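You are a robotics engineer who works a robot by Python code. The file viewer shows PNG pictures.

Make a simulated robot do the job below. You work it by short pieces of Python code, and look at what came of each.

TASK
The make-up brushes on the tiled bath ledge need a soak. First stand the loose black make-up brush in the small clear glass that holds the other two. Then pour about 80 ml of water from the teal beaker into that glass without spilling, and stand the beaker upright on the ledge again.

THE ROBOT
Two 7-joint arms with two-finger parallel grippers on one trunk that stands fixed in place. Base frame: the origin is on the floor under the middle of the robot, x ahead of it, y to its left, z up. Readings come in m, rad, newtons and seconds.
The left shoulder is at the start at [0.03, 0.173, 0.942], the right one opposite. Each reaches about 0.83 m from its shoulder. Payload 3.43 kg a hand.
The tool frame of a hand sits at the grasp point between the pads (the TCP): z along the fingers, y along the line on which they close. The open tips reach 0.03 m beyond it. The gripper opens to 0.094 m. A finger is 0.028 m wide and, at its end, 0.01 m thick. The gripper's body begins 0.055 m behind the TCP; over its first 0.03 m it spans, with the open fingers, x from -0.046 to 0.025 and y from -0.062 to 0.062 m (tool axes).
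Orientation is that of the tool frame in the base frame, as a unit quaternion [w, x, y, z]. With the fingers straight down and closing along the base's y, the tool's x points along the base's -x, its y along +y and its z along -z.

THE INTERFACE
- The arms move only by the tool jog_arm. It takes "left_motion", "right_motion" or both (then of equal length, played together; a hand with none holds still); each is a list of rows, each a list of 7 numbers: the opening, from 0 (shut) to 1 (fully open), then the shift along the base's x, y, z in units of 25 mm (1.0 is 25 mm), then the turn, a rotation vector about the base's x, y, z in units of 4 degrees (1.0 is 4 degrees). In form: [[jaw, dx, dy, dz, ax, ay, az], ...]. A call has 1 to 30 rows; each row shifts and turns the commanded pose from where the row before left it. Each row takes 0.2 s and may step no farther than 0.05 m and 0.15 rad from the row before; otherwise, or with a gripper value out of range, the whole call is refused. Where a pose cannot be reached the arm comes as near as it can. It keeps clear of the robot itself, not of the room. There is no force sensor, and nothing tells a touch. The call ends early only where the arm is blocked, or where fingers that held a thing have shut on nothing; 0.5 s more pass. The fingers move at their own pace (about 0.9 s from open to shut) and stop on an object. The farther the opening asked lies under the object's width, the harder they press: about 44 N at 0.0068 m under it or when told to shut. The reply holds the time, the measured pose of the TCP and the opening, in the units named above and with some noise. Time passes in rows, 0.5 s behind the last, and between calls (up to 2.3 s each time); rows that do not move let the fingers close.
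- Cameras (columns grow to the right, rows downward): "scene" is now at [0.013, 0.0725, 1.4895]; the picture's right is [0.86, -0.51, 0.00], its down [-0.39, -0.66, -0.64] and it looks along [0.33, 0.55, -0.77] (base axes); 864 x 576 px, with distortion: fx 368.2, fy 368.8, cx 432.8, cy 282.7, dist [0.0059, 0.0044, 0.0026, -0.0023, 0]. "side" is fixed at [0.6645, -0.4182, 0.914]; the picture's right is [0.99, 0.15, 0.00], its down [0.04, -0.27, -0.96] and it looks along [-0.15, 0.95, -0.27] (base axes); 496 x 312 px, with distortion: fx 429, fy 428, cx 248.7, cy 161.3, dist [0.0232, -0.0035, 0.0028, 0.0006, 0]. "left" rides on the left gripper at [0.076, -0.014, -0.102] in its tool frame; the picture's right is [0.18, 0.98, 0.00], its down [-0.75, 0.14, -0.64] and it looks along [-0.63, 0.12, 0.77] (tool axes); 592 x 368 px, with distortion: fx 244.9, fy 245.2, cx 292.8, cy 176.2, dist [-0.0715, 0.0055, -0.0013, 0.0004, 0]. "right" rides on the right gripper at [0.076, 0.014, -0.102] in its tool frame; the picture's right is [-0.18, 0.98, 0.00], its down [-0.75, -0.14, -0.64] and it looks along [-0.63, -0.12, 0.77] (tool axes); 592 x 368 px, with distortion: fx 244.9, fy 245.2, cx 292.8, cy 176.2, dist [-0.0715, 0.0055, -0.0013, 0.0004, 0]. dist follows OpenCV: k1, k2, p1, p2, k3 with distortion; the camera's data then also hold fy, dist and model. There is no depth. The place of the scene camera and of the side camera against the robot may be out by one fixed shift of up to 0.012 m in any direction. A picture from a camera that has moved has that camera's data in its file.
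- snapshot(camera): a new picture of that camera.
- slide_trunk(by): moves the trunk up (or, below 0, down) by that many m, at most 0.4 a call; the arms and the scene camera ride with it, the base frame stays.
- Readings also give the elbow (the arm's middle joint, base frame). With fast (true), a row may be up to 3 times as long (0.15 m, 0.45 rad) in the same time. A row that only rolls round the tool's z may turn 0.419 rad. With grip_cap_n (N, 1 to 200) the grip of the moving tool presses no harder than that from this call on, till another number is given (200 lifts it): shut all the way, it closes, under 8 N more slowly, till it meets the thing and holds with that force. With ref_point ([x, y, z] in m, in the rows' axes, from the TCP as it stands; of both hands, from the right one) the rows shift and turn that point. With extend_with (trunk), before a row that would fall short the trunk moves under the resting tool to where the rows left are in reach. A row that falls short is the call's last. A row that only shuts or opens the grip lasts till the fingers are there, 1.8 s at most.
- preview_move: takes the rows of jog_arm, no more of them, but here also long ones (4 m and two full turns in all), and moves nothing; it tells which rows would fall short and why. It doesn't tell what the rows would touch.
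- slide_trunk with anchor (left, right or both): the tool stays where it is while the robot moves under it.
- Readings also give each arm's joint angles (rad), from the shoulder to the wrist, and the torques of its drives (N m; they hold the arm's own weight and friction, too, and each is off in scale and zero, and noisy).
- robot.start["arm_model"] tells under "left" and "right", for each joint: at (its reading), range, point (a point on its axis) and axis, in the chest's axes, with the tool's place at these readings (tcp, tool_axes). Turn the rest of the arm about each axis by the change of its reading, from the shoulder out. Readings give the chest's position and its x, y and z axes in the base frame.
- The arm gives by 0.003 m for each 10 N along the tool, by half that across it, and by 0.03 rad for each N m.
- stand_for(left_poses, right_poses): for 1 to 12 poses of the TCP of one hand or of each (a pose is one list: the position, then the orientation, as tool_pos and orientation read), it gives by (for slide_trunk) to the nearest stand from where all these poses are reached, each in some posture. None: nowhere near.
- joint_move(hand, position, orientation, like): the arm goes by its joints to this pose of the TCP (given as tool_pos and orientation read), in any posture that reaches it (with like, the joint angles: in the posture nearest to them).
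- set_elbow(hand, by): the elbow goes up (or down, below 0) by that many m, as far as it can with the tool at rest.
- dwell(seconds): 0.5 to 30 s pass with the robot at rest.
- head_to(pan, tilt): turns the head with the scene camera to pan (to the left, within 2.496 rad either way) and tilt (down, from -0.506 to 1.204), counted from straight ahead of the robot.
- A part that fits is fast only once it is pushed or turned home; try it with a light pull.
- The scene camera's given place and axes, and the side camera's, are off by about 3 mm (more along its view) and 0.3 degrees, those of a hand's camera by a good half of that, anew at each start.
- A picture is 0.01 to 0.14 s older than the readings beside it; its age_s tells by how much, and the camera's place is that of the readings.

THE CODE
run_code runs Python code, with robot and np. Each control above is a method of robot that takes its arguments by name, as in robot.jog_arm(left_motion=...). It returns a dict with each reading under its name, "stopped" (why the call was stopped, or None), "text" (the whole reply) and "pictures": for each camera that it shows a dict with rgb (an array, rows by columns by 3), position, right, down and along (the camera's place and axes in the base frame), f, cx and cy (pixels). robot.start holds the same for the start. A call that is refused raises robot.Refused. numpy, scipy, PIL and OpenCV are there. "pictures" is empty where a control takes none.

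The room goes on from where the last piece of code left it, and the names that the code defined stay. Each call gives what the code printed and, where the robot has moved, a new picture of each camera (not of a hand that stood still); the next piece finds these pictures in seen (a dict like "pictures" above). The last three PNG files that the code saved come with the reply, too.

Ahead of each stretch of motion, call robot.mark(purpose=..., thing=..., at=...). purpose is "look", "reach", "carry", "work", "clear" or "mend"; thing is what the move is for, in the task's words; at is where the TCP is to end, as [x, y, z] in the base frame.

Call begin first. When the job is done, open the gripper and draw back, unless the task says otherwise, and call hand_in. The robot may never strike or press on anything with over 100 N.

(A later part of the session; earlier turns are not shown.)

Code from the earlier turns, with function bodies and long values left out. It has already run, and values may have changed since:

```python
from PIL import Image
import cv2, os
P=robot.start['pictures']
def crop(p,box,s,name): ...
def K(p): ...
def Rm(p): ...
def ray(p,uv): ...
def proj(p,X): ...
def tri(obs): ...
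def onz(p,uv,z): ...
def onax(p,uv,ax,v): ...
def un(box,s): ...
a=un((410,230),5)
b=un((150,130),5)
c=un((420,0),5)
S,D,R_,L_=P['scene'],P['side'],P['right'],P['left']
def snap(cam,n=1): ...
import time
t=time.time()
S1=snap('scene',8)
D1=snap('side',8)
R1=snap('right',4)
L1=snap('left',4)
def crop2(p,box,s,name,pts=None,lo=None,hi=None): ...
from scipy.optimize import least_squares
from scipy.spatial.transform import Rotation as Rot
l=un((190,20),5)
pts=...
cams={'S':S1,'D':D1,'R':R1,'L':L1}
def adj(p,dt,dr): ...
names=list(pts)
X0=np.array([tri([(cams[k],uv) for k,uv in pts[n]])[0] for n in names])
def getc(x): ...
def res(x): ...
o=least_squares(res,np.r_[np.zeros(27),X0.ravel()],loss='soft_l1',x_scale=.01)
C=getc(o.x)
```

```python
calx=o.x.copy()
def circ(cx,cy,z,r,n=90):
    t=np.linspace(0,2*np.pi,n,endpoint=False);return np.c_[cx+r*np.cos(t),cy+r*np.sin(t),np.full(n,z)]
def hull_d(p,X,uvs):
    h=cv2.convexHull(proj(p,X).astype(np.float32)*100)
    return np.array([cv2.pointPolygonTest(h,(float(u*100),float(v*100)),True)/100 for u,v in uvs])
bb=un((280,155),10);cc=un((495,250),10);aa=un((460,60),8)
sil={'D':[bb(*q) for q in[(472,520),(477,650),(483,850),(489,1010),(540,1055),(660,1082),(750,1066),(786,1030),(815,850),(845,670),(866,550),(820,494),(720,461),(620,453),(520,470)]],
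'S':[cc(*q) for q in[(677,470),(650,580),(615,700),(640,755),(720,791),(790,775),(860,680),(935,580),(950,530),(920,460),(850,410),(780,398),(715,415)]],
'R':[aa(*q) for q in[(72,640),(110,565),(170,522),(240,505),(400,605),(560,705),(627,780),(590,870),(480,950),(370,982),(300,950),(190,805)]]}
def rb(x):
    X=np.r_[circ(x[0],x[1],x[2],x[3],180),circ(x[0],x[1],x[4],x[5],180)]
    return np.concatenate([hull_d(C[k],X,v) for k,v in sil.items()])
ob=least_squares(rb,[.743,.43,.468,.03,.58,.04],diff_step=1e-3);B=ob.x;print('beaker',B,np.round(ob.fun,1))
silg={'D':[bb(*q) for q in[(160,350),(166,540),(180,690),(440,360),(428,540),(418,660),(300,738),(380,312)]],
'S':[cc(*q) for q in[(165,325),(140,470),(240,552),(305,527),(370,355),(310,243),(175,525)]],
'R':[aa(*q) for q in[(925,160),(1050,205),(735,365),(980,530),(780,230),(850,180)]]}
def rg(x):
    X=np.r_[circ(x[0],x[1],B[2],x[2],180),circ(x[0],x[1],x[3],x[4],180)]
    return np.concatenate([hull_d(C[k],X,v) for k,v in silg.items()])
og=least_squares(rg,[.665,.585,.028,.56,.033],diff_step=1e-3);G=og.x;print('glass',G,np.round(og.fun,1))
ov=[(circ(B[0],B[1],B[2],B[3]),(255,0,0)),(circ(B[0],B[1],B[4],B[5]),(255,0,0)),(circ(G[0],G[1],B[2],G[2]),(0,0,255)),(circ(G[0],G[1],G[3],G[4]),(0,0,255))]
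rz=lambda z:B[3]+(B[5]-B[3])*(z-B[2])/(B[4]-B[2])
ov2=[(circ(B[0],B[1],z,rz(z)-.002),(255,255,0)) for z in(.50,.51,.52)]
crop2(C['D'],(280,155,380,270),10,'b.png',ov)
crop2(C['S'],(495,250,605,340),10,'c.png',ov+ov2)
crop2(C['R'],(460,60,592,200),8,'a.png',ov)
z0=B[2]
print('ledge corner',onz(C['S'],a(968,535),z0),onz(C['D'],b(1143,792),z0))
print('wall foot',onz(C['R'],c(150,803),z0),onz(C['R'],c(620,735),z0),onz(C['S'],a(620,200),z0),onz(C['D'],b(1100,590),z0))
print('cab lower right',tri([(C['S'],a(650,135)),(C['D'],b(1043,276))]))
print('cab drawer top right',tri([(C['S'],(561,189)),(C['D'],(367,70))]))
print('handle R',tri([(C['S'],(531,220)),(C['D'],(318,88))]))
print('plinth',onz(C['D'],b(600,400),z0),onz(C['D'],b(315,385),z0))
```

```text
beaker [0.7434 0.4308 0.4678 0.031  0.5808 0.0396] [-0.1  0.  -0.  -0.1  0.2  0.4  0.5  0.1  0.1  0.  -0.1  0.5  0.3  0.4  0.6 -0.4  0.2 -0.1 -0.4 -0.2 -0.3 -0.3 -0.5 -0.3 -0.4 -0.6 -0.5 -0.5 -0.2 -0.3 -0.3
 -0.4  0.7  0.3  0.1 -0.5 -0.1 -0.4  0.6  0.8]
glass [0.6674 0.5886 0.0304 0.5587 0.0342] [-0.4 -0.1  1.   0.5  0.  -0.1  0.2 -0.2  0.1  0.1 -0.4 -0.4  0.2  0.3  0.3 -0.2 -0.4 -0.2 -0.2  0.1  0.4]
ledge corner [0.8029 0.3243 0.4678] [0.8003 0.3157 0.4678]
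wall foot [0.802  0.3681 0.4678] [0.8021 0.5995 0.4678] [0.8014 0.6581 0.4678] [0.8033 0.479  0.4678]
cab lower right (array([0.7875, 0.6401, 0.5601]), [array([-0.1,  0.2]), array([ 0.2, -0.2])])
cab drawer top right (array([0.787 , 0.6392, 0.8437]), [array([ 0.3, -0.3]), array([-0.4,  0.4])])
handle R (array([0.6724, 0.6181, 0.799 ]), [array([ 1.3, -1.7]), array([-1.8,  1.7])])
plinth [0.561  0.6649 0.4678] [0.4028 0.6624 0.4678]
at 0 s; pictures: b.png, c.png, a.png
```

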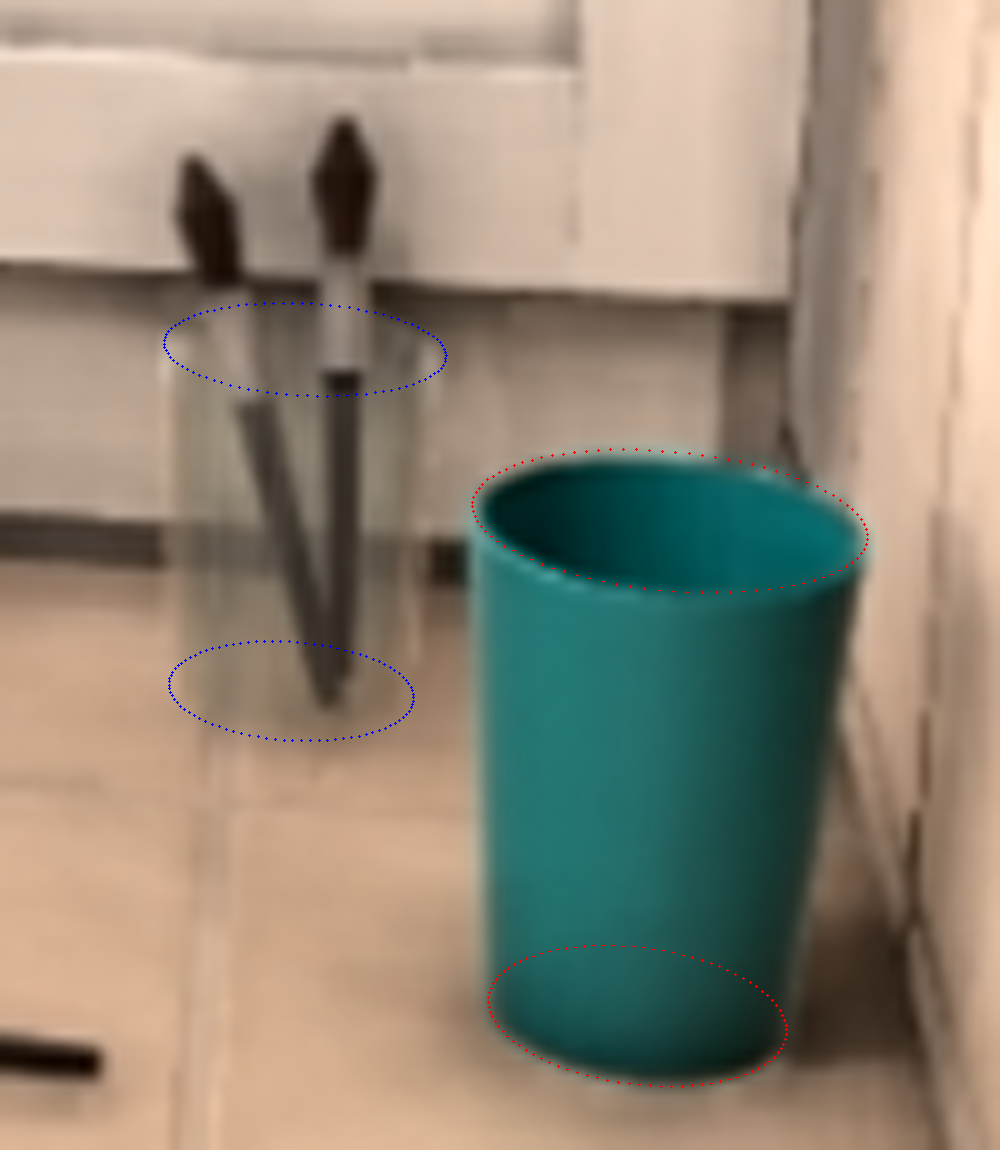

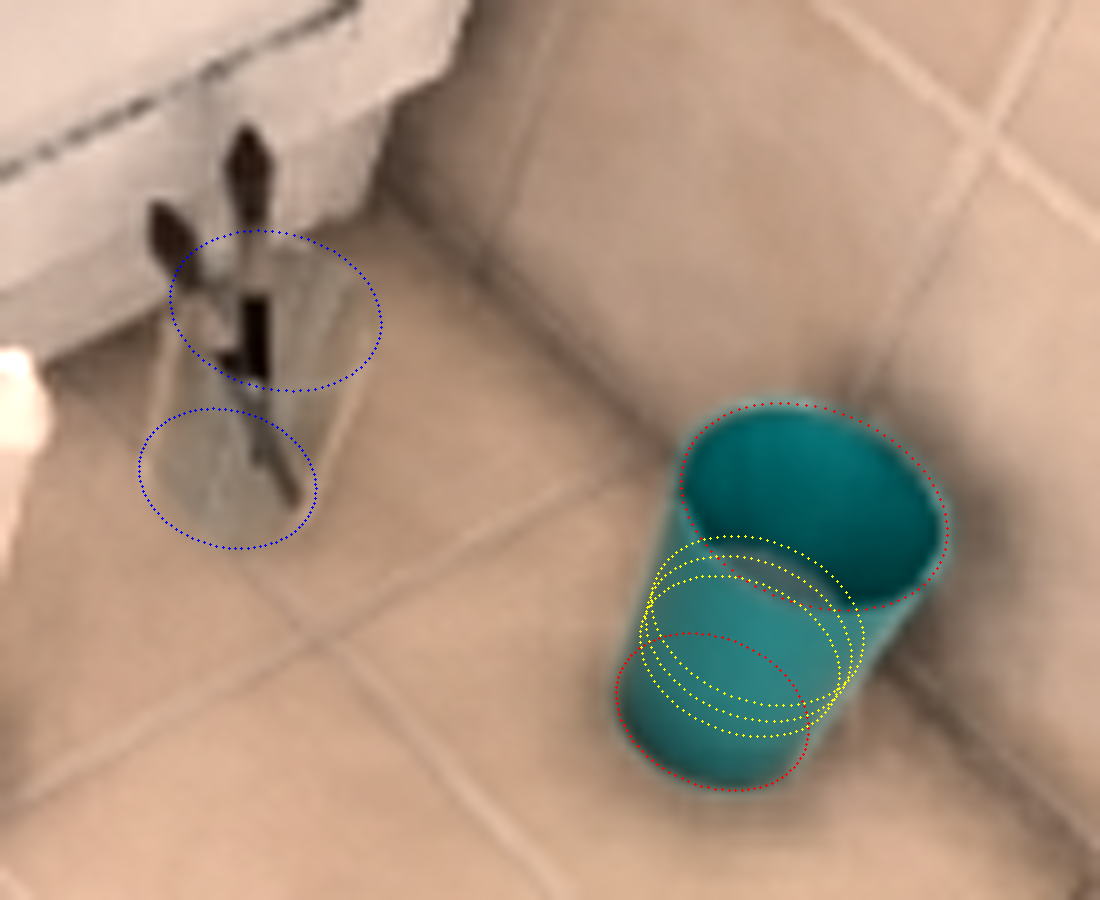

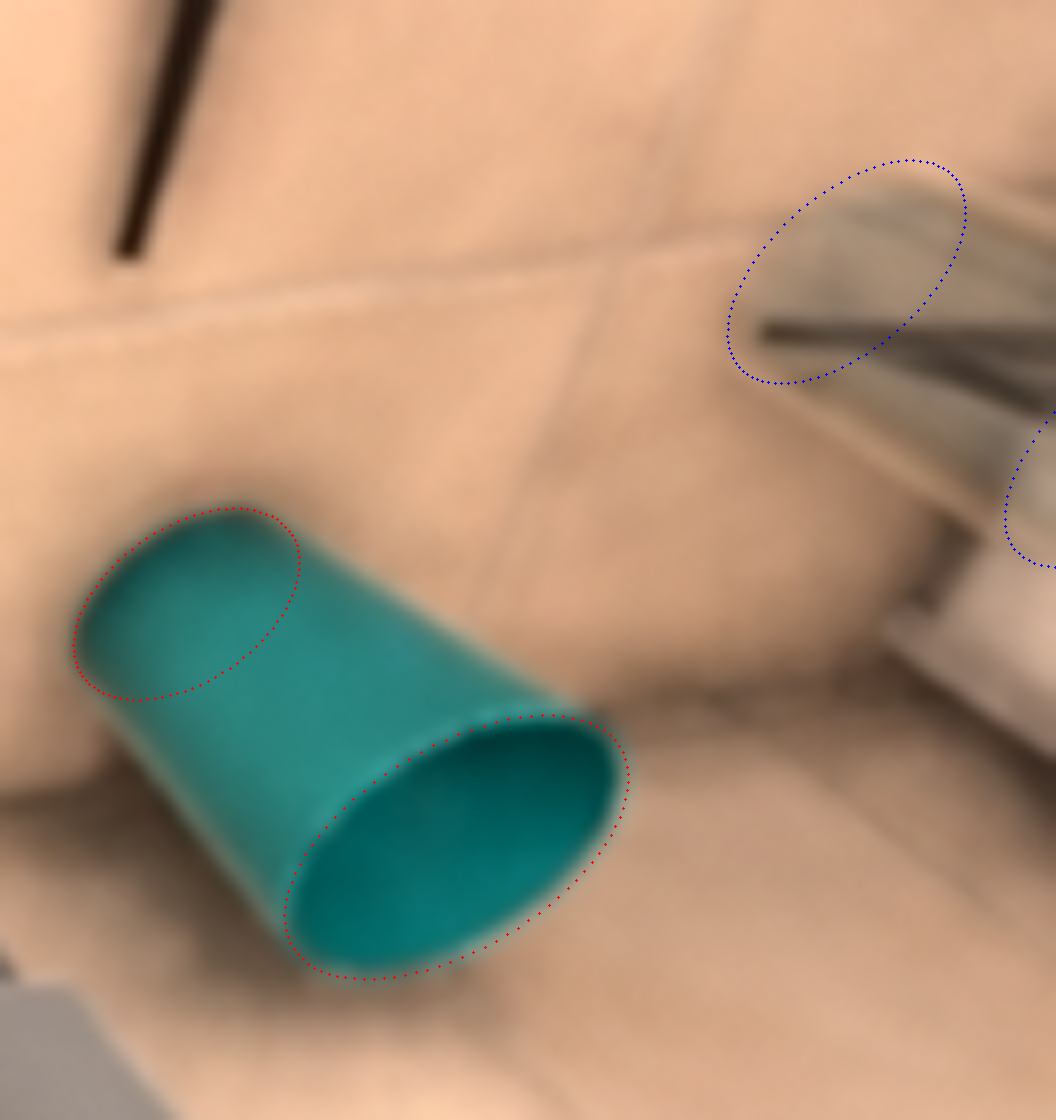

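```python
tcp=np.array(robot.start['left_tool_pos'])
grid=np.array([[tcp[0]+dx,tcp[1],tcp[2]+dz] for dx in np.arange(-.14,.101,.02) for dz in np.arange(-.04,.2,.02)])
crop2(D1,(40,0,220,170),6,'a.png')
crop2(C['D'],(40,0,220,170),6,'b.png',[(grid,(255,255,0))])
crop2(S1,(610,320,864,520),5,'c.png')
print(proj(C['D'],tcp),proj(C['D'],robot.start['right_tool_pos']))
```

```text
[[145.4269  72.6496]] [[144.8154 117.0777]]
at 0 s; pictures: a.png, b.png, c.png
```

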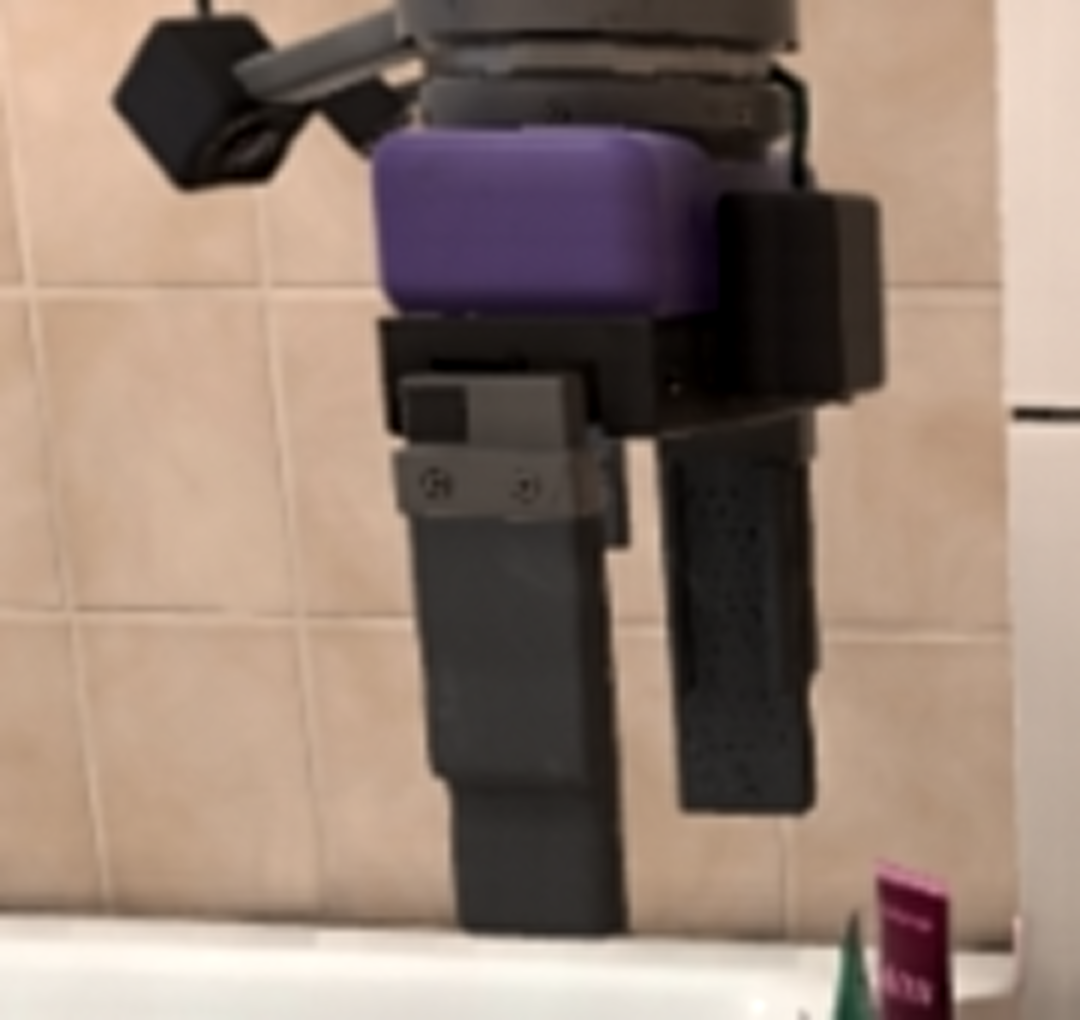

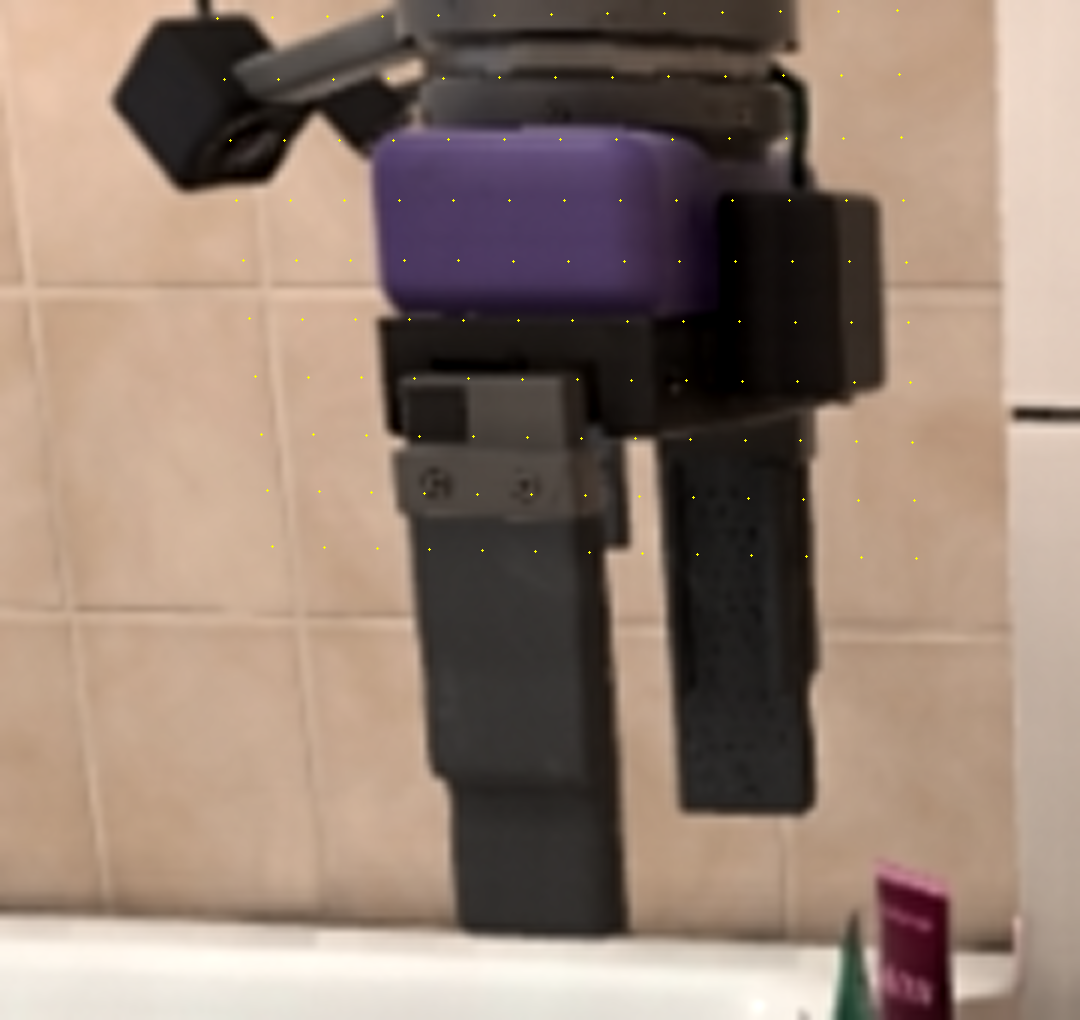

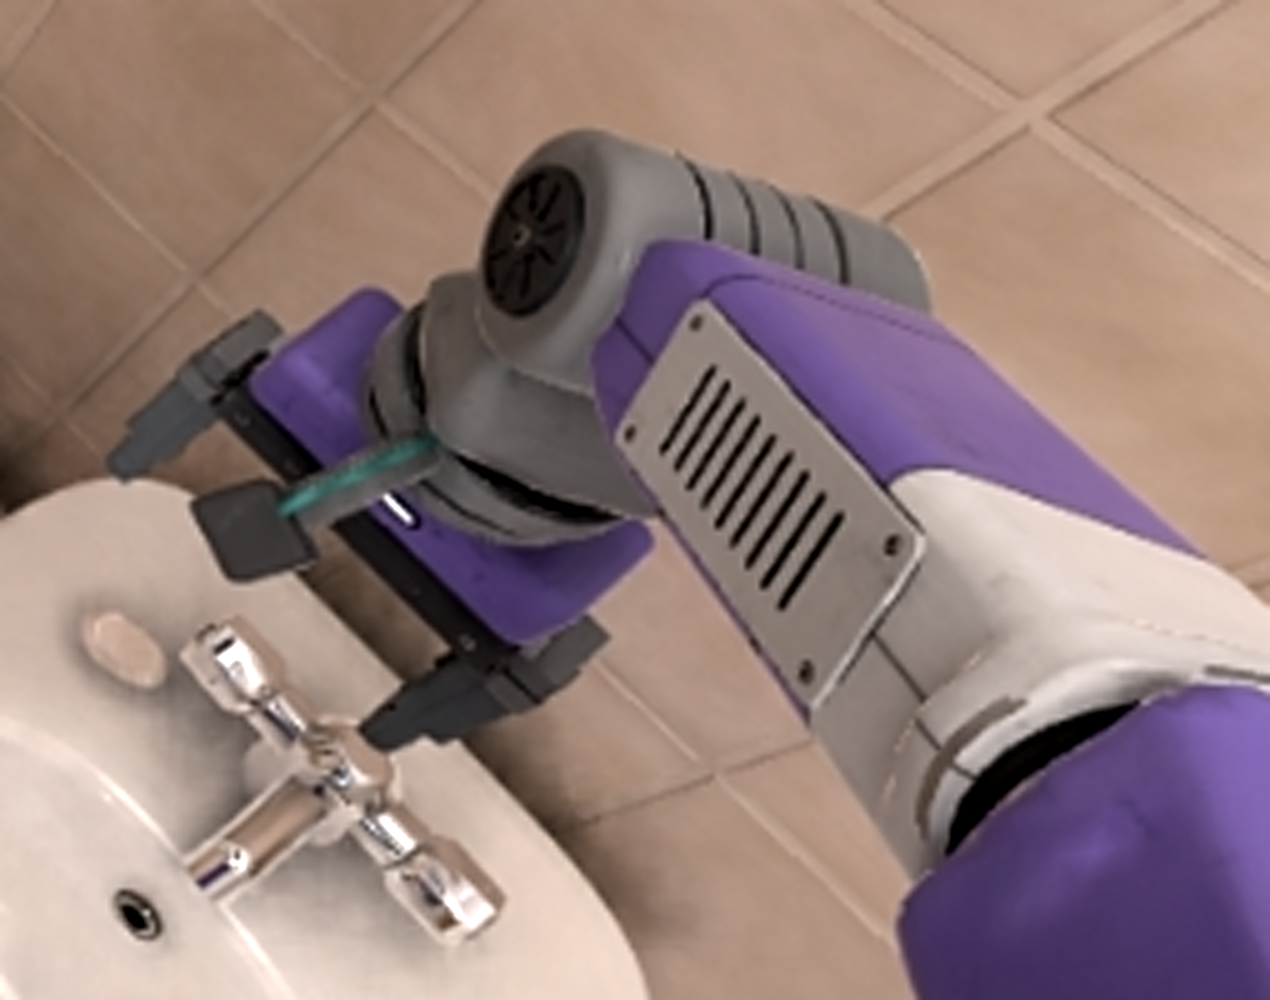

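```python
print('tap',tri([(C['S'],(680,476)),(C['R'],(266,135)),(C['L'],(79,150))]))
AM=robot.start['arm_model']['left']
def fk(q,chest):
    Rt=np.eye(3);t=np.zeros(3);pts=[];axs=[]
    for i in range(7):
        p=np.array(AM['point'][i]);ax=np.array(AM['axis'][i]);ax=ax/np.linalg.norm(ax)
        pts.append(Rt@p+t+chest);axs.append(Rt@ax)
        Ri=Rot.from_rotvec(ax*(q[i]-AM['at'][i])).as_matrix()
        t=Rt@(p-Ri@p)+t;Rt=Rt@Ri
    return Rt@np.array(AM['tcp'])+t+chest,Rt@np.array(AM['tool_axes']).T,pts,axs
def q2R(q): return Rot.from_quat([q[1],q[2],q[3],q[0]]).as_matrix()
def R2q(R):
    q=Rot.from_matrix(R).as_quat();return [q[3],q[0],q[1],q[2]]
rad=np.radians
def RV(ax,deg): ax=np.array(ax,float);return Rot.from_rotvec(ax/np.linalg.norm(ax)*rad(deg)).as_matrix()
def Rup(az,pitch,roll=0):
    # camera up; roll<0 : camera to the left
    z=np.array([np.cos(rad(az))*np.cos(rad(pitch)),np.sin(rad(az))*np.cos(rad(pitch)),-np.sin(rad(pitch))])
    y=np.array([np.sin(rad(az)),-np.cos(rad(az)),0]);x=np.cross(y,z)
    return np.c_[x,y,z]@RV([0,0,1],roll)
def boxpts(lo,hi,st=.004):
    g=np.stack(np.meshgrid(*[np.linspace(l,h,max(2,int(np.ceil((h-l)/st))+1)) for l,h in zip(lo,hi)],indexing='ij'),-1).reshape(-1,3)
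    return g[(np.isclose(g,lo)|np.isclose(g,hi)).any(1)]
def sph(c,r,n=200):
    i=np.arange(n)+.5;ph=np.arccos(1-2*i/n);th=np.pi*(1+5**.5)*i
    return np.array(c)+r*np.c_[np.cos(th)*np.sin(ph),np.sin(th)*np.sin(ph),np.cos(ph)]
def hand(o):
    h=o/2;d={}
    d['fing']=np.r_[boxpts([-.014,h,0],[.014,h+.01,.03],.002),boxpts([-.014,-h-.01,0],[.014,-h,.03],.002),boxpts([-.016,h,-.065],[.016,h+.016,.003]),boxpts([-.016,-h-.016,-.065],[.016,-h,.003])]
    d['body']=np.r_[boxpts([-.025,-.056,-.107],[.025,.056,-.055]),boxpts([-.046,-.028,-.097],[-.025,.028,-.058])]
    d['wrist']=np.r_[np.concatenate([circ(0,0,z,.04,40) for z in np.arange(-.18,-.105,.008)]),sph([0,0,-.205],.058,400)]
    d['cam']=np.r_[sph([.0835,-.0155,-.111],.021),boxpts([.03,-.022,-.128],[.08,0,-.11])]
    return d
def dseg(X,a_,b_):
    a_=np.array(a_);b_=np.array(b_);t=np.clip((X-a_)@(b_-a_)/((b_-a_)@(b_-a_)),0,1);return np.linalg.norm(X-a_-t[:,None]*(b_-a_),axis=1),t
def dcone(X,cx,cy,z0,r0,z1,r1):
    rr=np.c_[np.hypot(X[:,0]-cx,X[:,1]-cy),X[:,2]];return dseg(rr,[r0-.0013,z0],[r1-.0013,z1-.001])[0]-.0013
def brad(t): return np.interp(t,[0,.535,.74,.87,1],[.0035,.0055,.0055,.0085,.003])
def dbr(X,a_,b_):
    d,t=dseg(X,a_,b_);return d-brad(t)
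OB={'ledge':lambda X:np.where(X[:,1]>.31,X[:,2]-.468,1),'wall':lambda X:.802-X[:,0],'cab':lambda X:np.where(X[:,0]>.39,.638-X[:,1],1),
'pink':lambda X:dseg(X,[.511,.545,.468],[.511,.546,.664])[0]-.013,
'tubes':lambda X:np.minimum.reduce([dseg(X,[.355,y,.468],[.355,y,z])[0]-.028 for y,z in((.5,.61),(.56,.63),(.62,.63))]),
'handle':lambda X:dseg(X,[.5,.612,.8],[.68,.612,.8])[0]-.012,
'glass':lambda X:dcone(X,G[0],G[1],.468,G[2],G[3],G[4]),
'beaker':lambda X:dcone(X,B[0],B[1],.468,B[3],B[4],B[5]),
'b1':lambda X:dbr(X,[.677,.564,.474],[.6378,.6211,.5967]),'b2':lambda X:dbr(X,[.674,.585,.474],[.6756,.6251,.6079])}
def clear(p,R,o,extra=None,skip=(),lim=.03):
    H=hand(o)
    if extra is not None:H['held']=extra
    out={}
    for k,v in H.items():
        X=v@R.T+p
        for n,f in OB.items():
            if n in skip: continue
            d=f(X).min()
            if d<lim: out[k+'-'+n]=round(float(d),4)
    return out
sh=np.array([.031,.175,.883])
def wd(p,R): return round(float(np.linalg.norm(p-.205*R[:,2]-sh)),4)
pt=np.array(AM['point']);print(np.linalg.norm(pt[3]-pt[1]),np.linalg.norm(pt[5]-pt[3]))
for az in(20,25,30):
  for pi in (18,23,28):
    R=Rup(az,pi);p=np.array([B[0],B[1],.55])-.012*R[:,2]
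    r=robot.stand_for(left_poses=[list(p)+R2q(R)])
    print(az,pi,p,wd(p,R),r.get('by'),clear(p,R,.094))
print(r['text'])
```

```text
tap (array([ 0.6816, -0.0575,  0.4302]), [array([-1.3, -0.6]), array([-0.9,  1.2]), array([-0. , -0.4])])
0.32444668283093914 0.29966327769681755
20 18 [0.7327 0.4269 0.5537] 0.6114 None {'fing-wall': 0.0189, 'fing-beaker': 0.0084, 'body-beaker': 0.0201}
20 23 [0.733  0.427  0.5547] 0.61 None {'fing-wall': 0.0184, 'fing-beaker': 0.0083, 'body-beaker': 0.0188}
20 28 [0.7334 0.4272 0.5556] 0.6108 None {'fing-wall': 0.018, 'fing-beaker': 0.0083, 'body-beaker': 0.0179}
25 18 [0.7331 0.426  0.5537] 0.6125 None {'fing-wall': 0.0151, 'fing-beaker': 0.0084, 'body-beaker': 0.0201}
25 23 [0.7334 0.4262 0.5547] 0.611 None {'fing-wall': 0.0145, 'fing-beaker': 0.0083, 'body-beaker': 0.0188}
25 28 [0.7338 0.4263 0.5556] 0.6118 None {'fing-wall': 0.0141, 'fing-beaker': 0.0083, 'body-beaker': 0.0179}
30 18 [0.7335 0.4251 0.5537] 0.6155 None {'fing-wall': 0.0115, 'fing-beaker': 0.0084, 'body-beaker': 0.0201}
30 23 [0.7338 0.4253 0.5547] 0.6139 None {'fing-wall': 0.011, 'fing-beaker': 0.0083, 'body-beaker': 0.0188}
30 28 [0.7342 0.4255 0.5556] 0.6145 None {'fing-wall': 0.0106, 'fing-beaker': 0.0083, 'body-beaker': 0.0179}
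by: None
at 0 s; pictures: scene, side
```

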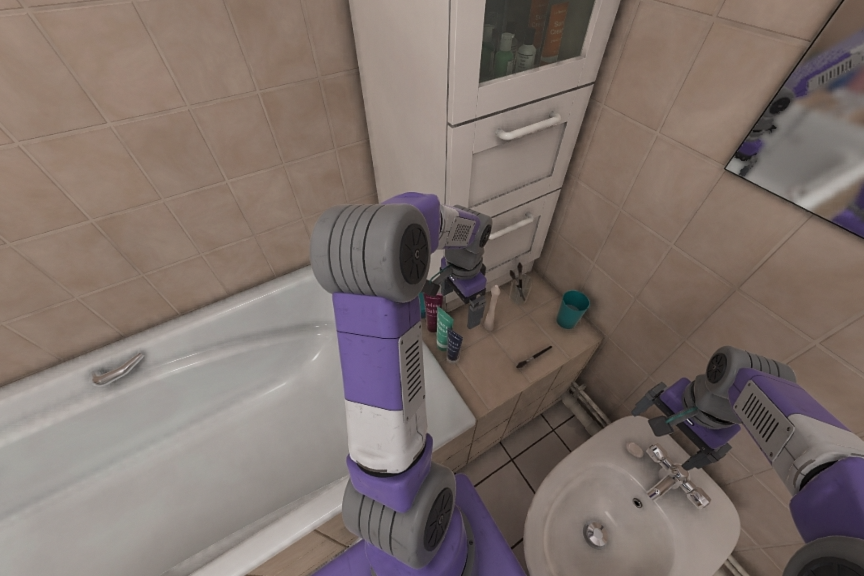

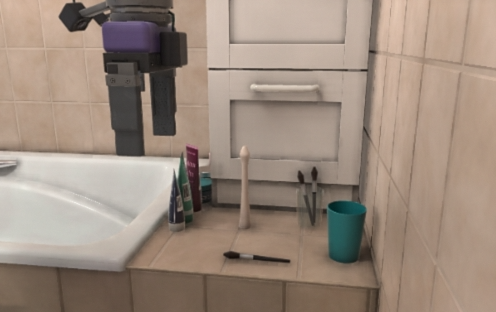

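```python
for roll in (0,180):
  for back in (0,.012,.02,.03,.04,.06):
    R=Rup(20,23,roll);p=np.array([B[0],B[1],.55])-back*R[:,2]
    r=robot.stand_for(left_poses=[list(p)+R2q(R)])
    print(roll,back,p,wd(p,R),r.get('by'))
def row(j,p0,R0,p1,R1): return [float(j)]+((np.array(p1)-p0)/.025).tolist()+(np.degrees(Rot.from_matrix(R1@R0.T).as_rotvec())/4).tolist()
p0=np.array(robot.start['left_tool_pos']);R0=q2R(robot.start['left_orientation'])
def prev(keys,p,R,j=1,dz=0):
    rows=[]
    for p1,R1 in keys:
        p1=np.array(p1)+[0,0,dz];rows.append(row(j,p,R,p1,R1));p,R=p1,R1
    return robot.preview_move(left_motion=rows)
R=Rup(20,23,180)
r=prev([(np.array([B[0],B[1],.55])-bk*R[:,2],R) for bk in(.1,.06,.04,.03,.02,.012,.006,0,-.005)],p0,R0,dz=.059);print(r)
```

```text
0 0 [0.7434 0.4308 0.55  ] 0.622 None
0 0.012 [0.733  0.427  0.5547] 0.61 None
0 0.02 [0.7261 0.4245 0.5578] 0.602 None
0 0.03 [0.7175 0.4214 0.5617] 0.592 None
0 0.04 [0.7088 0.4182 0.5656] 0.582 None
0 0.06 [0.6915 0.4119 0.5734] 0.562 0.0
180 0 [0.7434 0.4308 0.55  ] 0.622 None
180 0.012 [0.733  0.427  0.5547] 0.61 None
180 0.02 [0.7261 0.4245 0.5578] 0.602 None
180 0.03 [0.7175 0.4214 0.5617] 0.592 None
180 0.04 [0.7088 0.4182 0.5656] 0.582 None
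180 0.06 [0.6915 0.4119 0.5734] 0.562 0.0
{'stopped': None, 'text': 'left hand would fall short: row 9 (row 9: the arm is stretched; short by 0.005 m and 0.0 rad; the last pose is in reach with the trunk moved by -0.05 m; with extend_with the robot looks for a place from which the rows are in reach)', 'left hand would fall short': 'row 9 (row 9: the arm is stretched; short by 0.005 m and 0.0 rad; the last pose is in reach with the trunk moved by -0.05 m; with extend_with the robot looks for a place from which the rows are in reach)', 'pictures': {}}
at 0 s; pictures: scene, side
```

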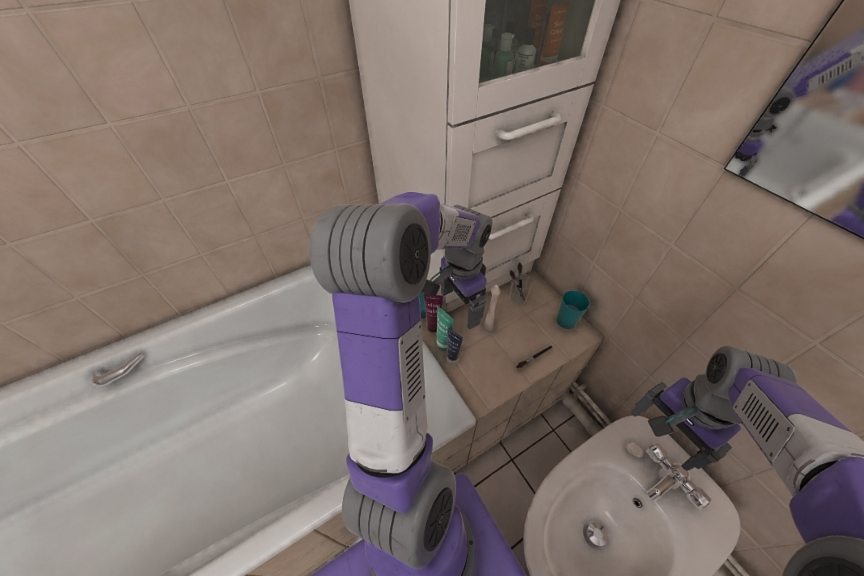

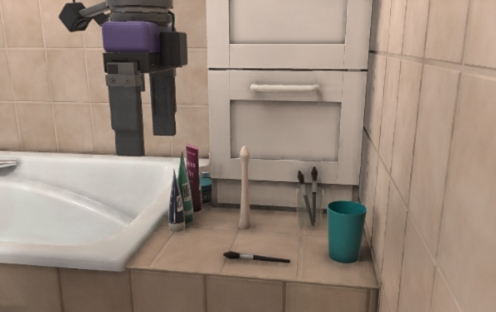

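```python
Rd=np.diag([-1.,1,-1])
tilt=20
Rp=RV([0,1,0],-tilt)@Rd; pp=np.array([.533,.3815,.5022])
hend=np.array([.6323,.3819,.4715]);tip=np.array([.4923,.3815,.4772])
hT=Rp.T@(hend-pp);tT=Rp.T@(tip-pp);print(Rp,hT,tT)
def brush_pts(h,t):
    return np.concatenate([sph(h+(t-h)*s,brad(s),30) for s in np.linspace(0,1,30)])
bp=brush_pts(hT,tT)
print('pick',wd(pp,Rp),clear(pp,Rp,.04))
for az in(42,47):
 for pi in(22,27,32):
  for roll in(-5,-12):
    R=Rup(az,pi,roll);d=R@(tT-hT);d/=np.linalg.norm(d)
    # brush passes the rim plane at this point
    c_=np.array([.650,.583,.558]);s=(.558-.490)/d[2]
    he=c_-s*d;p=he-R@hT
    print(az,pi,roll,p,'end',he,'d',d,wd(p,R),clear(p,R,.022,bp,lim=.025))
```

```text
[[-0.9397  0.      0.342 ]
 [ 0.      1.      0.    ]
 [-0.342   0.     -0.9397]] [-0.0828  0.0004  0.0628] [0.0468 0.     0.0096]
pick 0.5144 {'fing-ledge': 0.0012}
42 22 -5 [0.6288 0.5665 0.59  ] end [0.6542 0.5791 0.49  ] d [-0.0612  0.0572  0.9965] 0.5701 {'fing-glass': 0.0055, 'fing-b1': 0.0048, 'body-pink': -0.0054, 'wrist-pink': 0.0106, 'held-ledge': 0.0186, 'held-glass': 0.0082, 'held-b1': 0.0015, 'held-b2': 0.0153}
42 22 -12 [0.6272 0.568  0.5886] end [0.6598 0.5736 0.49  ] d [-0.1406  0.1359  0.9807] 0.5701 {'fing-glass': 0.0025, 'fing-b1': 0.0041, 'body-pink': -0.0085, 'wrist-pink': 0.0083, 'cam-pink': 0.0185, 'held-ledge': 0.0186, 'held-glass': 0.008, 'held-b1': 0.001, 'held-b2': 0.014}
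42 27 -5 [0.6309 0.5684 0.592 ] end [0.6498 0.5751 0.49  ] d [0.0034 0.1153 0.9933] 0.5728 {'fing-glass': 0.0056, 'fing-b1': 0.0025, 'body-pink': -0.0042, 'wrist-pink': 0.0107, 'held-ledge': 0.0185, 'held-glass': 0.003, 'held-b1': 0.0042, 'held-b2': 0.0209}
42 27 -12 [0.6293 0.5698 0.5906] end [0.6554 0.5696 0.49  ] d [-0.0771  0.1931  0.9781] 0.5727 {'fing-glass': 0.0027, 'fing-b1': 0.0016, 'body-pink': -0.0056, 'wrist-pink': 0.0084, 'cam-pink': 0.0214, 'held-ledge': 0.0185, 'held-glass': 0.0027, 'held-b1': 0.0044, 'held-b2': 0.0199}
42 32 -5 [0.6331 0.5703 0.5932] end [0.6453 0.571  0.49  ] d [0.0675 0.1731 0.9826] 0.5782 {'fing-glass': 0.0052, 'fing-b1': 0.0001, 'fing-b2': 0.0244, 'body-pink': -0.0031, 'wrist-pink': 0.0108, 'held-ledge': 0.0185, 'held-glass': -0.0013, 'held-b1': 0.0059, 'held-b2': 0.0235}
42 32 -12 [0.6315 0.5716 0.5919] end [0.651  0.5654 0.49  ] d [-0.0139  0.25    0.9681] 0.5779 {'fing-glass': 0.0024, 'fing-b1': -0.0012, 'body-pink': -0.0031, 'wrist-pink': 0.0086, 'held-ledge': 0.0185, 'held-glass': -0.0013, 'held-b1': 0.0065, 'held-b2': 0.023}
47 22 -5 [0.6303 0.5647 0.59  ] end [0.6545 0.5795 0.49  ] d [-0.0659  0.0517  0.9965] 0.5746 {'fing-glass': 0.0055, 'fing-b1': 0.0067, 'body-pink': 0.0038, 'wrist-pink': 0.0217, 'held-ledge': 0.0186, 'held-glass': 0.0081, 'held-b1': 0.0013, 'held-b2': 0.0149}
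47 22 -12 [0.6286 0.566  0.5886] end [0.6605 0.5745 0.49  ] d [-0.152   0.1231  0.9807] 0.5744 {'fing-glass': 0.0027, 'fing-b1': 0.0062, 'body-pink': -0.0007, 'wrist-pink': 0.0197, 'held-ledge': 0.0186, 'held-glass': 0.008, 'held-b1': 0.0003, 'held-b2': 0.0129}
47 27 -5 [0.6323 0.5668 0.592 ] end [0.6505 0.5751 0.49  ] d [-0.0067  0.1152  0.9933] 0.5771 {'fing-glass': 0.0057, 'fing-b1': 0.0043, 'body-pink': 0.0054, 'wrist-pink': 0.0216, 'held-ledge': 0.0185, 'held-glass': 0.0036, 'held-b1': 0.0039, 'held-b2': 0.0204}
47 27 -12 [0.6305 0.568  0.5906] end [0.6565 0.5701 0.49  ] d [-0.0936  0.1857  0.9781] 0.5767 {'fing-glass': 0.0029, 'fing-b1': 0.0038, 'body-pink': 0.0016, 'wrist-pink': 0.0193, 'held-ledge': 0.0185, 'held-glass': 0.0037, 'held-b1': 0.0038, 'held-b2': 0.0187}
47 32 -5 [0.6343 0.5689 0.5932] end [0.6464 0.5707 0.49  ] d [0.0521 0.1783 0.9826] 0.5822 {'fing-glass': 0.0053, 'fing-b1': 0.0016, 'body-pink': 0.0067, 'wrist-pink': 0.0217, 'held-ledge': 0.0185, 'held-glass': -0.0013, 'held-b1': 0.0059, 'held-b2': 0.0238}
47 32 -12 [0.6325 0.57   0.5919] end [0.6525 0.5656 0.49  ] d [-0.0357  0.2478  0.9681] 0.5816 {'fing-glass': 0.0026, 'fing-b1': 0.001, 'body-pink': 0.0047, 'wrist-pink': 0.0195, 'held-ledge': 0.0185, 'held-glass': -0.0012, 'held-b1': 0.0063, 'held-b2': 0.0236}
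at 0 s; pictures: none, as the robot has not moved
```

```python
for az in(58,63,68):
 for pi in(22,26):
  for roll in(-8,-13):
    R=Rup(az,pi,roll);d=R@(tT-hT);d/=np.linalg.norm(d)
    c_=np.array([.647,.584,.558]);s=(.558-.491)/d[2]
    he=c_-s*d;p=he-R@hT
    print(az,pi,roll,p,'end',he,'d',d,wd(p,R),clear(p,R,.022,bp,lim=.03))
```

```text
58 22 -8 [0.6302 0.5628 0.5905] end [0.6549 0.5798 0.491 ] d [-0.1165  0.0618  0.9913] 0.5885 {'fing-glass': 0.006, 'fing-b1': 0.0118, 'body-pink': 0.0202, 'held-ledge': 0.0196, 'held-glass': 0.0056, 'held-b1': 0.0022, 'held-b2': 0.0145}
58 22 -13 [0.6288 0.5635 0.5893] end [0.6598 0.5772 0.491 ] d [-0.1867  0.0991  0.9774] 0.5881 {'fing-glass': 0.0042, 'fing-b1': 0.0114, 'body-pink': 0.0174, 'held-ledge': 0.0196, 'held-glass': 0.0055, 'held-b1': 0.0007, 'held-b2': 0.012}
58 26 -8 [0.6314 0.5647 0.5922] end [0.6524 0.5758 0.491 ] d [-0.0798  0.1205  0.9895] 0.5896 {'fing-glass': 0.0062, 'fing-b1': 0.0097, 'fing-b2': 0.0284, 'body-pink': 0.0203, 'held-ledge': 0.0195, 'held-glass': 0.0056, 'held-b1': 0.0041, 'held-b2': 0.0187}
58 26 -13 [0.63   0.5654 0.591 ] end [0.6573 0.5732 0.491 ] d [-0.1506  0.1569  0.9761] 0.5891 {'fing-glass': 0.0044, 'fing-b1': 0.0094, 'fing-b2': 0.028, 'body-pink': 0.0174, 'held-ledge': 0.0196, 'held-glass': 0.0057, 'held-b1': 0.0031, 'held-b2': 0.0162}
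63 22 -8 [0.6321 0.5614 0.5905] end [0.6552 0.5805 0.491 ] d [-0.1214  0.0514  0.9913] 0.5989 {'fing-glass': 0.0061, 'fing-b1': 0.0131, 'body-pink': 0.0289, 'held-ledge': 0.0196, 'held-glass': 0.0057, 'held-b1': 0.002, 'held-b2': 0.0138}
63 22 -13 [0.6307 0.562  0.5893] end [0.6603 0.5783 0.491 ] d [-0.1946  0.0824  0.9774] 0.5983 {'fing-glass': 0.0042, 'fing-b1': 0.0129, 'fing-b2': 0.0296, 'body-pink': 0.0261, 'held-ledge': 0.0196, 'held-glass': 0.0056, 'held-b1': 0.0, 'held-b2': 0.0108}
63 26 -8 [0.6332 0.5635 0.5922] end [0.6531 0.5763 0.491 ] d [-0.09    0.1131  0.9895] 0.5996 {'fing-glass': 0.0062, 'fing-b1': 0.011, 'fing-b2': 0.0276, 'body-pink': 0.0289, 'held-ledge': 0.0195, 'held-glass': 0.0056, 'held-b1': 0.0038, 'held-b2': 0.0177}
63 26 -13 [0.6317 0.564  0.591 ] end [0.6582 0.5742 0.491 ] d [-0.1637  0.1432  0.9761] 0.599 {'fing-glass': 0.0044, 'fing-b1': 0.0108, 'fing-b2': 0.027, 'body-pink': 0.0262, 'held-ledge': 0.0196, 'held-glass': 0.0057, 'held-b1': 0.0025, 'held-b2': 0.0151}
68 22 -8 [0.6341 0.5602 0.5905] end [0.6555 0.5813 0.491 ] d [-0.1255  0.0407  0.9913] 0.6108 {'fing-glass': 0.0061, 'fing-b1': 0.0144, 'fing-b2': 0.0291, 'held-ledge': 0.0196, 'held-glass': 0.0058, 'held-b1': 0.0016, 'held-b2': 0.0132}
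68 22 -13 [0.6326 0.5607 0.5893] end [0.6608 0.5795 0.491 ] d [-0.2011  0.0652  0.9774] 0.6102 {'fing-glass': 0.0042, 'fing-b1': 0.0143, 'fing-b2': 0.0285, 'held-ledge': 0.0196, 'held-glass': 0.0054, 'held-b1': -0.0005, 'held-b2': 0.0095}
68 26 -8 [0.635  0.5623 0.5922] end [0.6537 0.5769 0.491 ] d [-0.0996  0.1048  0.9895] 0.6111 {'fing-glass': 0.0063, 'fing-b1': 0.0123, 'fing-b2': 0.0264, 'held-ledge': 0.0195, 'held-glass': 0.0058, 'held-b1': 0.0035, 'held-b2': 0.0168}
68 26 -13 [0.6335 0.5627 0.591 ] end [0.659  0.5752 0.491 ] d [-0.1755  0.1284  0.9761] 0.6103 {'fing-glass': 0.0044, 'fing-b1': 0.0124, 'fing-b2': 0.0259, 'held-ledge': 0.0196, 'held-glass': 0.0055, 'held-b1': 0.0017, 'held-b2': 0.0137}
at 0 s; pictures: none, as the robot has not moved
```

```python
Ri=Rup(62,27,-10);di=Ri@(tT-hT);di/=np.linalg.norm(di)
he=np.array([.647,.584,.558])-(.558-.491)/di[2]*di;pi_=he-Ri@hT
Rb=Rup(23,22);pb=np.array([B[0],B[1],.548])-.010*Rb[:,2]
def set_beaker(pb,Rb):
    global aT,rimT,bkT
    aT=Rb.T@[0,0,1];rimT=Rb.T@(np.array([B[0],B[1],B[4]])-pb)
    bkT=(np.concatenate([circ(B[0],B[1],z,rz(z),60) for z in np.linspace(B[2],B[4],30)])-pb)@Rb
set_beaker(pb,Rb)
def pourpose(th,psi,yaw,lip):
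    u=np.array([np.cos(rad(psi)),np.sin(rad(psi)),0]);Rt=RV(np.cross([0,0,1],u),th)
    R=Rt@RV([0,0,1],yaw)@Rb
    return np.array(lip)-Rt@u*B[5]-R@rimT,R
print('grasp',pb,wd(pb,Rb),clear(pb,Rb,.094))
for psi in (120,130,140):
  for yaw in (-10,-5,0,5,10):
    u=np.array([np.cos(rad(psi)),np.sin(rad(psi)),0]);lip=np.array([G[0],G[1],.575])-.014*u
    for th in (66,82):
        p,R=pourpose(th,psi,yaw,lip);z=R[:,2]
        print(psi,yaw,th,p,'az %.0f pi %.0f'%(np.degrees(np.arctan2(z[1],z[0])),-np.degrees(np.arcsin(z[2]))),wd(p,R),clear(p,R,.075,bkT,skip=('beaker',),lim=.035))
```

```text
85}
120 -5 82 [0.6836 0.5425 0.6083] az 6 pi -8 0.6437 {'fing-glass': -0.0012, 'fing-b1': 0.0267, 'fing-b2': 0.0343, 'body-glass': 0.0044, 'body-b1': 0.0275, 'wrist-pink': -0.0109, 'cam-cab': 0.0023, 'cam-pink': 0.0312, 'held-glass': 0.0148, 'held-b1': 0.0338, 'held-b2': 0.028}
120 0 66 [0.6876 0.5353 0.5983] az 7 pi 3 0.627 {'fing-glass': -0.0012, 'fing-b1': 0.0256, 'fing-b2': 0.0313, 'body-glass': 0.0107, 'body-b1': 0.0327, 'wrist-pink': -0.0119, 'cam-cab': 0.0139, 'cam-pink': 0.0329, 'held-glass': 0.0087, 'held-b1': 0.0338, 'held-b2': 0.0285}
120 0 82 [0.6835 0.5423 0.609 ] az 7 pi -3 0.633 {'fing-glass': -0.0013, 'fing-b1': 0.0296, 'body-glass': 0.0097, 'body-b1': 0.0334, 'wrist-pink': -0.0118, 'cam-cab': 0.0044, 'cam-pink': 0.0299, 'held-glass': 0.0148, 'held-b1': 0.0338, 'held-b2': 0.0281}
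120 5 66 [0.6877 0.535  0.599 ] az 9 pi 7 0.6184 {'fing-glass': -0.0013, 'fing-b1': 0.0281, 'fing-b2': 0.0328, 'body-glass': 0.0165, 'wrist-pink': -0.0118, 'cam-cab': 0.0172, 'cam-pink': 0.0318, 'held-glass': 0.0087, 'held-b1': 0.0338, 'held-b2': 0.0285}
120 5 82 [0.6836 0.5422 0.6098] az 8 pi 1 0.624 {'fing-glass': -0.0008, 'fing-b1': 0.0323, 'body-glass': 0.0149, 'wrist-pink': -0.0114, 'cam-cab': 0.0062, 'cam-pink': 0.0295, 'held-glass': 0.0148, 'held-b1': 0.0338, 'held-b2': 0.028}
120 10 66 [0.6879 0.5348 0.5998] az 11 pi 11 0.6114 {'fing-glass': -0.0012, 'fing-b1': 0.0301, 'fing-b2': 0.0348, 'body-glass': 0.0224, 'wrist-pink': -0.0121, 'cam-cab': 0.0202, 'cam-pink': 0.0318, 'held-glass': 0.0087, 'held-b1': 0.0339, 'held-b2': 0.0286}
120 10 82 [0.6836 0.5421 0.6106] az 9 pi 6 0.6166 {'fing-glass': 0.0006, 'fing-b1': 0.0346, 'body-glass': 0.0204, 'wrist-pink': -0.0113, 'cam-cab': 0.0079, 'cam-pink': 0.0281, 'held-glass': 0.0148, 'held-b1': 0.0338, 'held-b2': 0.028}
130 -10 66 [0.6964 0.5412 0.5955] az 8 pi -13 0.6675 {'fing-glass': -0.0013, 'fing-b1': 0.0135, 'fing-b2': 0.0213, 'body-glass': -0.0013, 'body-b1': 0.0105, 'body-b2': 0.0321, 'wrist-ledge': 0.022, 'wrist-pink': -0.0111, 'cam-cab': 0.0146, 'held-wall': 0.0238, 'held-glass': 0.0087, 'held-b1': 0.0345, 'held-b2': 0.0258}
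130 -10 82 [0.6918 0.5468 0.606 ] az 13 pi -21 0.6767 {'fing-glass': -0.0011, 'fing-b1': 0.0176, 'fing-b2': 0.0256, 'body-glass': -0.0012, 'body-b1': 0.0115, 'body-b2': 0.0308, 'wrist-ledge': 0.0055, 'wrist-pink': -0.0095, 'cam-cab': 0.0116, 'held-wall': 0.0262, 'held-glass': 0.0148, 'held-b1': 0.0345, 'held-b2': 0.025}
130 -5 66 [0.6964 0.5408 0.5962] az 11 pi -9 0.6546 {'fing-glass': -0.0013, 'fing-b1': 0.0176, 'fing-b2': 0.0238, 'body-glass': -0.0011, 'body-b1': 0.0171, 'wrist-pink': -0.0114, 'cam-cab': 0.0192, 'held-wall': 0.0238, 'held-glass': 0.0087, 'held-b1': 0.0345, 'held-b2': 0.0258}
130 -5 82 [0.6916 0.5465 0.6067] az 14 pi -17 0.6627 {'fing-glass': -0.0012, 'fing-b1': 0.0216, 'fing-b2': 0.0283, 'body-glass': -0.0013, 'body-b1': 0.0177, 'wrist-ledge': 0.021, 'wrist-pink': -0.0109, 'cam-cab': 0.015, 'held-wall': 0.0262, 'held-glass': 0.0149, 'held-b1': 0.0345, 'held-b2': 0.0251}
130 0 66 [0.6964 0.5404 0.5969] az 13 pi -5 0.6428 {'fing-glass': -0.0013, 'fing-b1': 0.0211, 'fing-b2': 0.026, 'body-glass': 0.0001, 'body-b1': 0.0235, 'wrist-pink': -0.0111, 'cam-cab': 0.0234, 'held-wall': 0.0238, 'held-glass': 0.0087, 'held-b1': 0.0345, 'held-b2': 0.0258}
130 0 82 [0.6915 0.5462 0.6075] az 15 pi -12 0.6498 {'fing-glass': -0.0012, 'fing-b1': 0.0251, 'fing-b2': 0.0306, 'body-glass': -0.0012, 'body-b1': 0.024, 'wrist-pink': -0.0108, 'cam-cab': 0.018, 'cam-pink': 0.0337, 'held-wall': 0.0262, 'held-glass': 0.0148, 'held-b1': 0.0345, 'held-b2': 0.0251}
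130 5 66 [0.6964 0.54   0.5976] az 15 pi -1 0.6324 {'fing-glass': -0.0013, 'fing-b1': 0.0244, 'fing-b2': 0.0279, 'body-glass': 0.0052, 'body-b1': 0.0299, 'wrist-pink': -0.0103, 'cam-cab': 0.0273, 'held-wall': 0.0238, 'held-glass': 0.0087, 'held-b1': 0.0345, 'held-b2': 0.0258}
130 5 82 [0.6914 0.546  0.6083] az 16 pi -8 0.6381 {'fing-glass': -0.0012, 'fing-b1': 0.0283, 'fing-b2': 0.0327, 'body-glass': 0.0044, 'body-b1': 0.0303, 'wrist-pink': -0.011, 'cam-cab': 0.0207, 'cam-pink': 0.0319, 'held-wall': 0.0262, 'held-glass': 0.0148, 'held-b1': 0.0345, 'held-b2': 0.0251}
130 10 66 [0.6965 0.5397 0.5983] az 17 pi 3 0.6235 {'fing-glass': -0.0012, 'fing-b1': 0.0271, 'fing-b2': 0.0295, 'body-glass': 0.0107, 'wrist-pink': -0.0036, 'cam-cab': 0.0311, 'cam-pink': 0.0349, 'held-wall': 0.0238, 'held-glass': 0.0087, 'held-b1': 0.0345, 'held-b2': 0.0258}
130 10 82 [0.6913 0.5458 0.609 ] az 17 pi -3 0.6279 {'fing-glass': -0.0013, 'fing-b1': 0.0313, 'fing-b2': 0.0345, 'body-glass': 0.0097, 'wrist-pink': -0.0079, 'cam-cab': 0.0229, 'cam-pink': 0.031, 'held-wall': 0.0262, 'held-glass': 0.0148, 'held-b1': 0.0345, 'held-b2': 0.025}
140 -10 66 [0.7044 0.548  0.5942] az 12 pi -21 0.6911 {'fing-glass': -0.0012, 'fing-b1': 0.0061, 'fing-b2': 0.0136, 'body-ledge': 0.0326, 'body-glass': -0.0013, 'body-b1': 0.0004, 'body-b2': 0.0213, 'wrist-ledge': -0.0049, 'wrist-pink': -0.0101, 'wrist-glass': 0.0334, 'cam-cab': 0.0214, 'held-wall': 0.0103, 'held-glass': 0.0087, 'held-b1': 0.0347, 'held-b2': 0.0225}
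140 -10 82 [0.6991 0.5524 0.6046] az 19 pi -30 0.7055 {'fing-glass': -0.0012, 'fing-b1': 0.01, 'fing-b2': 0.0179, 'body-ledge': 0.03, 'body-glass': -0.0013, 'body-b1': 0.0027, 'body-b2': 0.0186, 'wrist-ledge': -0.0239, 'wrist-pink': -0.0107, 'wrist-glass': 0.03, 'cam-cab': 0.0207, 'held-wall': 0.0137, 'held-cab': 0.0314, 'held-glass': 0.0148, 'held-b1': 0.0347, 'held-b2': 0.0211}
140 -5 66 [0.7043 0.5475 0.5949] az 15 pi -17 0.6776 {'fing-glass': -0.0013, 'fing-b1': 0.0109, 'fing-b2': 0.0167, 'body-glass': -0.001, 'body-b1': 0.0068, 'body-b2': 0.0275, 'wrist-ledge': 0.0081, 'wrist-pink': -0.0097, 'cam-cab': 0.0267, 'held-wall': 0.0103, 'held-glass': 0.0087, 'held-b1': 0.0347, 'held-b2': 0.0225}
140 -5 82 [0.6989 0.552  0.6053] az 21 pi -26 0.6905 {'fing-glass': -0.0013, 'fing-b1': 0.0148, 'fing-b2': 0.021, 'body-glass': -0.0013, 'body-b1': 0.0075, 'body-b2': 0.0251, 'wrist-ledge': -0.0095, 'wrist-pink': -0.0084, 'cam-cab': 0.025, 'held-wall': 0.0137, 'held-cab': 0.0314, 'held-glass': 0.0148, 'held-b1': 0.0347, 'held-b2': 0.0211}
140 0 66 [0.7042 0.547  0.5955] az 18 pi -13 0.6651 {'fing-glass': -0.0013, 'fing-b1': 0.0153, 'fing-b2': 0.0195, 'body-glass': -0.0013, 'body-b1': 0.0134, 'body-b2': 0.0338, 'wrist-ledge': 0.022, 'wrist-pink': -0.0103, 'cam-cab': 0.0316, 'held-wall': 0.0103, 'held-glass': 0.0087, 'held-b1': 0.0348, 'held-b2': 0.0225}
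140 0 82 [0.6987 0.5516 0.606 ] az 23 pi -21 0.6762 {'fing-glass': -0.0011, 'fing-b1': 0.0192, 'fing-b2': 0.0238, 'body-glass': -0.0012, 'body-b1': 0.0136, 'body-b2': 0.0317, 'wrist-ledge': 0.0055, 'wrist-pink': -0.0032, 'cam-cab': 0.0291, 'cam-pink': 0.035, 'held-wall': 0.0137, 'held-cab': 0.0314, 'held-glass': 0.0148, 'held-b1': 0.0348, 'held-b2': 0.0211}
140 5 66 [0.7042 0.5465 0.5962] az 21 pi -9 0.6536 {'fing-glass': -0.0013, 'fing-b1': 0.0191, 'fing-b2': 0.0219, 'body-glass': -0.0011, 'body-b1': 0.02, 'wrist-pink': -0.0004, 'cam-pink': 0.034, 'held-wall': 0.0103, 'held-glass': 0.0087, 'held-b1': 0.0348, 'held-b2': 0.0226}
140 5 82 [0.6986 0.5513 0.6067] az 24 pi -17 0.6629 {'fing-glass': -0.0012, 'fing-b1': 0.0231, 'fing-b2': 0.0263, 'body-glass': -0.0013, 'body-b1': 0.0199, 'wrist-ledge': 0.021, 'wrist-pink': 0.0035, 'cam-cab': 0.0328, 'cam-pink': 0.032, 'held-wall': 0.0137, 'held-cab': 0.0314, 'held-glass': 0.0149, 'held-b1': 0.0348, 'held-b2': 0.0211}
140 10 66 [0.7043 0.5461 0.5969] az 23 pi -5 0.6435 {'fing-glass': -0.0013, 'fing-b1': 0.0227, 'fing-b2': 0.0239, 'body-glass': 0.0001, 'body-b1': 0.0265, 'wrist-pink': 0.0084, 'cam-pink': 0.0315, 'held-wall': 0.0103, 'held-glass': 0.0087, 'held-b1': 0.0347, 'held-b2': 0.0226}
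140 10 82 [0.6985 0.551  0.6075] az 25 pi -12 0.6507 {'fing-glass': -0.0012, 'fing-b1': 0.0266, 'fing-b2': 0.0285, 'body-glass': -0.0012, 'body-b1': 0.0263, 'wrist-pink': 0.0095, 'cam-pink': 0.0291, 'held-wall': 0.0137, 'held-cab': 0.0314, 'held-glass': 0.0148, 'held-b1': 0.0347, 'held-b2': 0.0211}
at 0 s; pictures: none, as the robot has not moved
```

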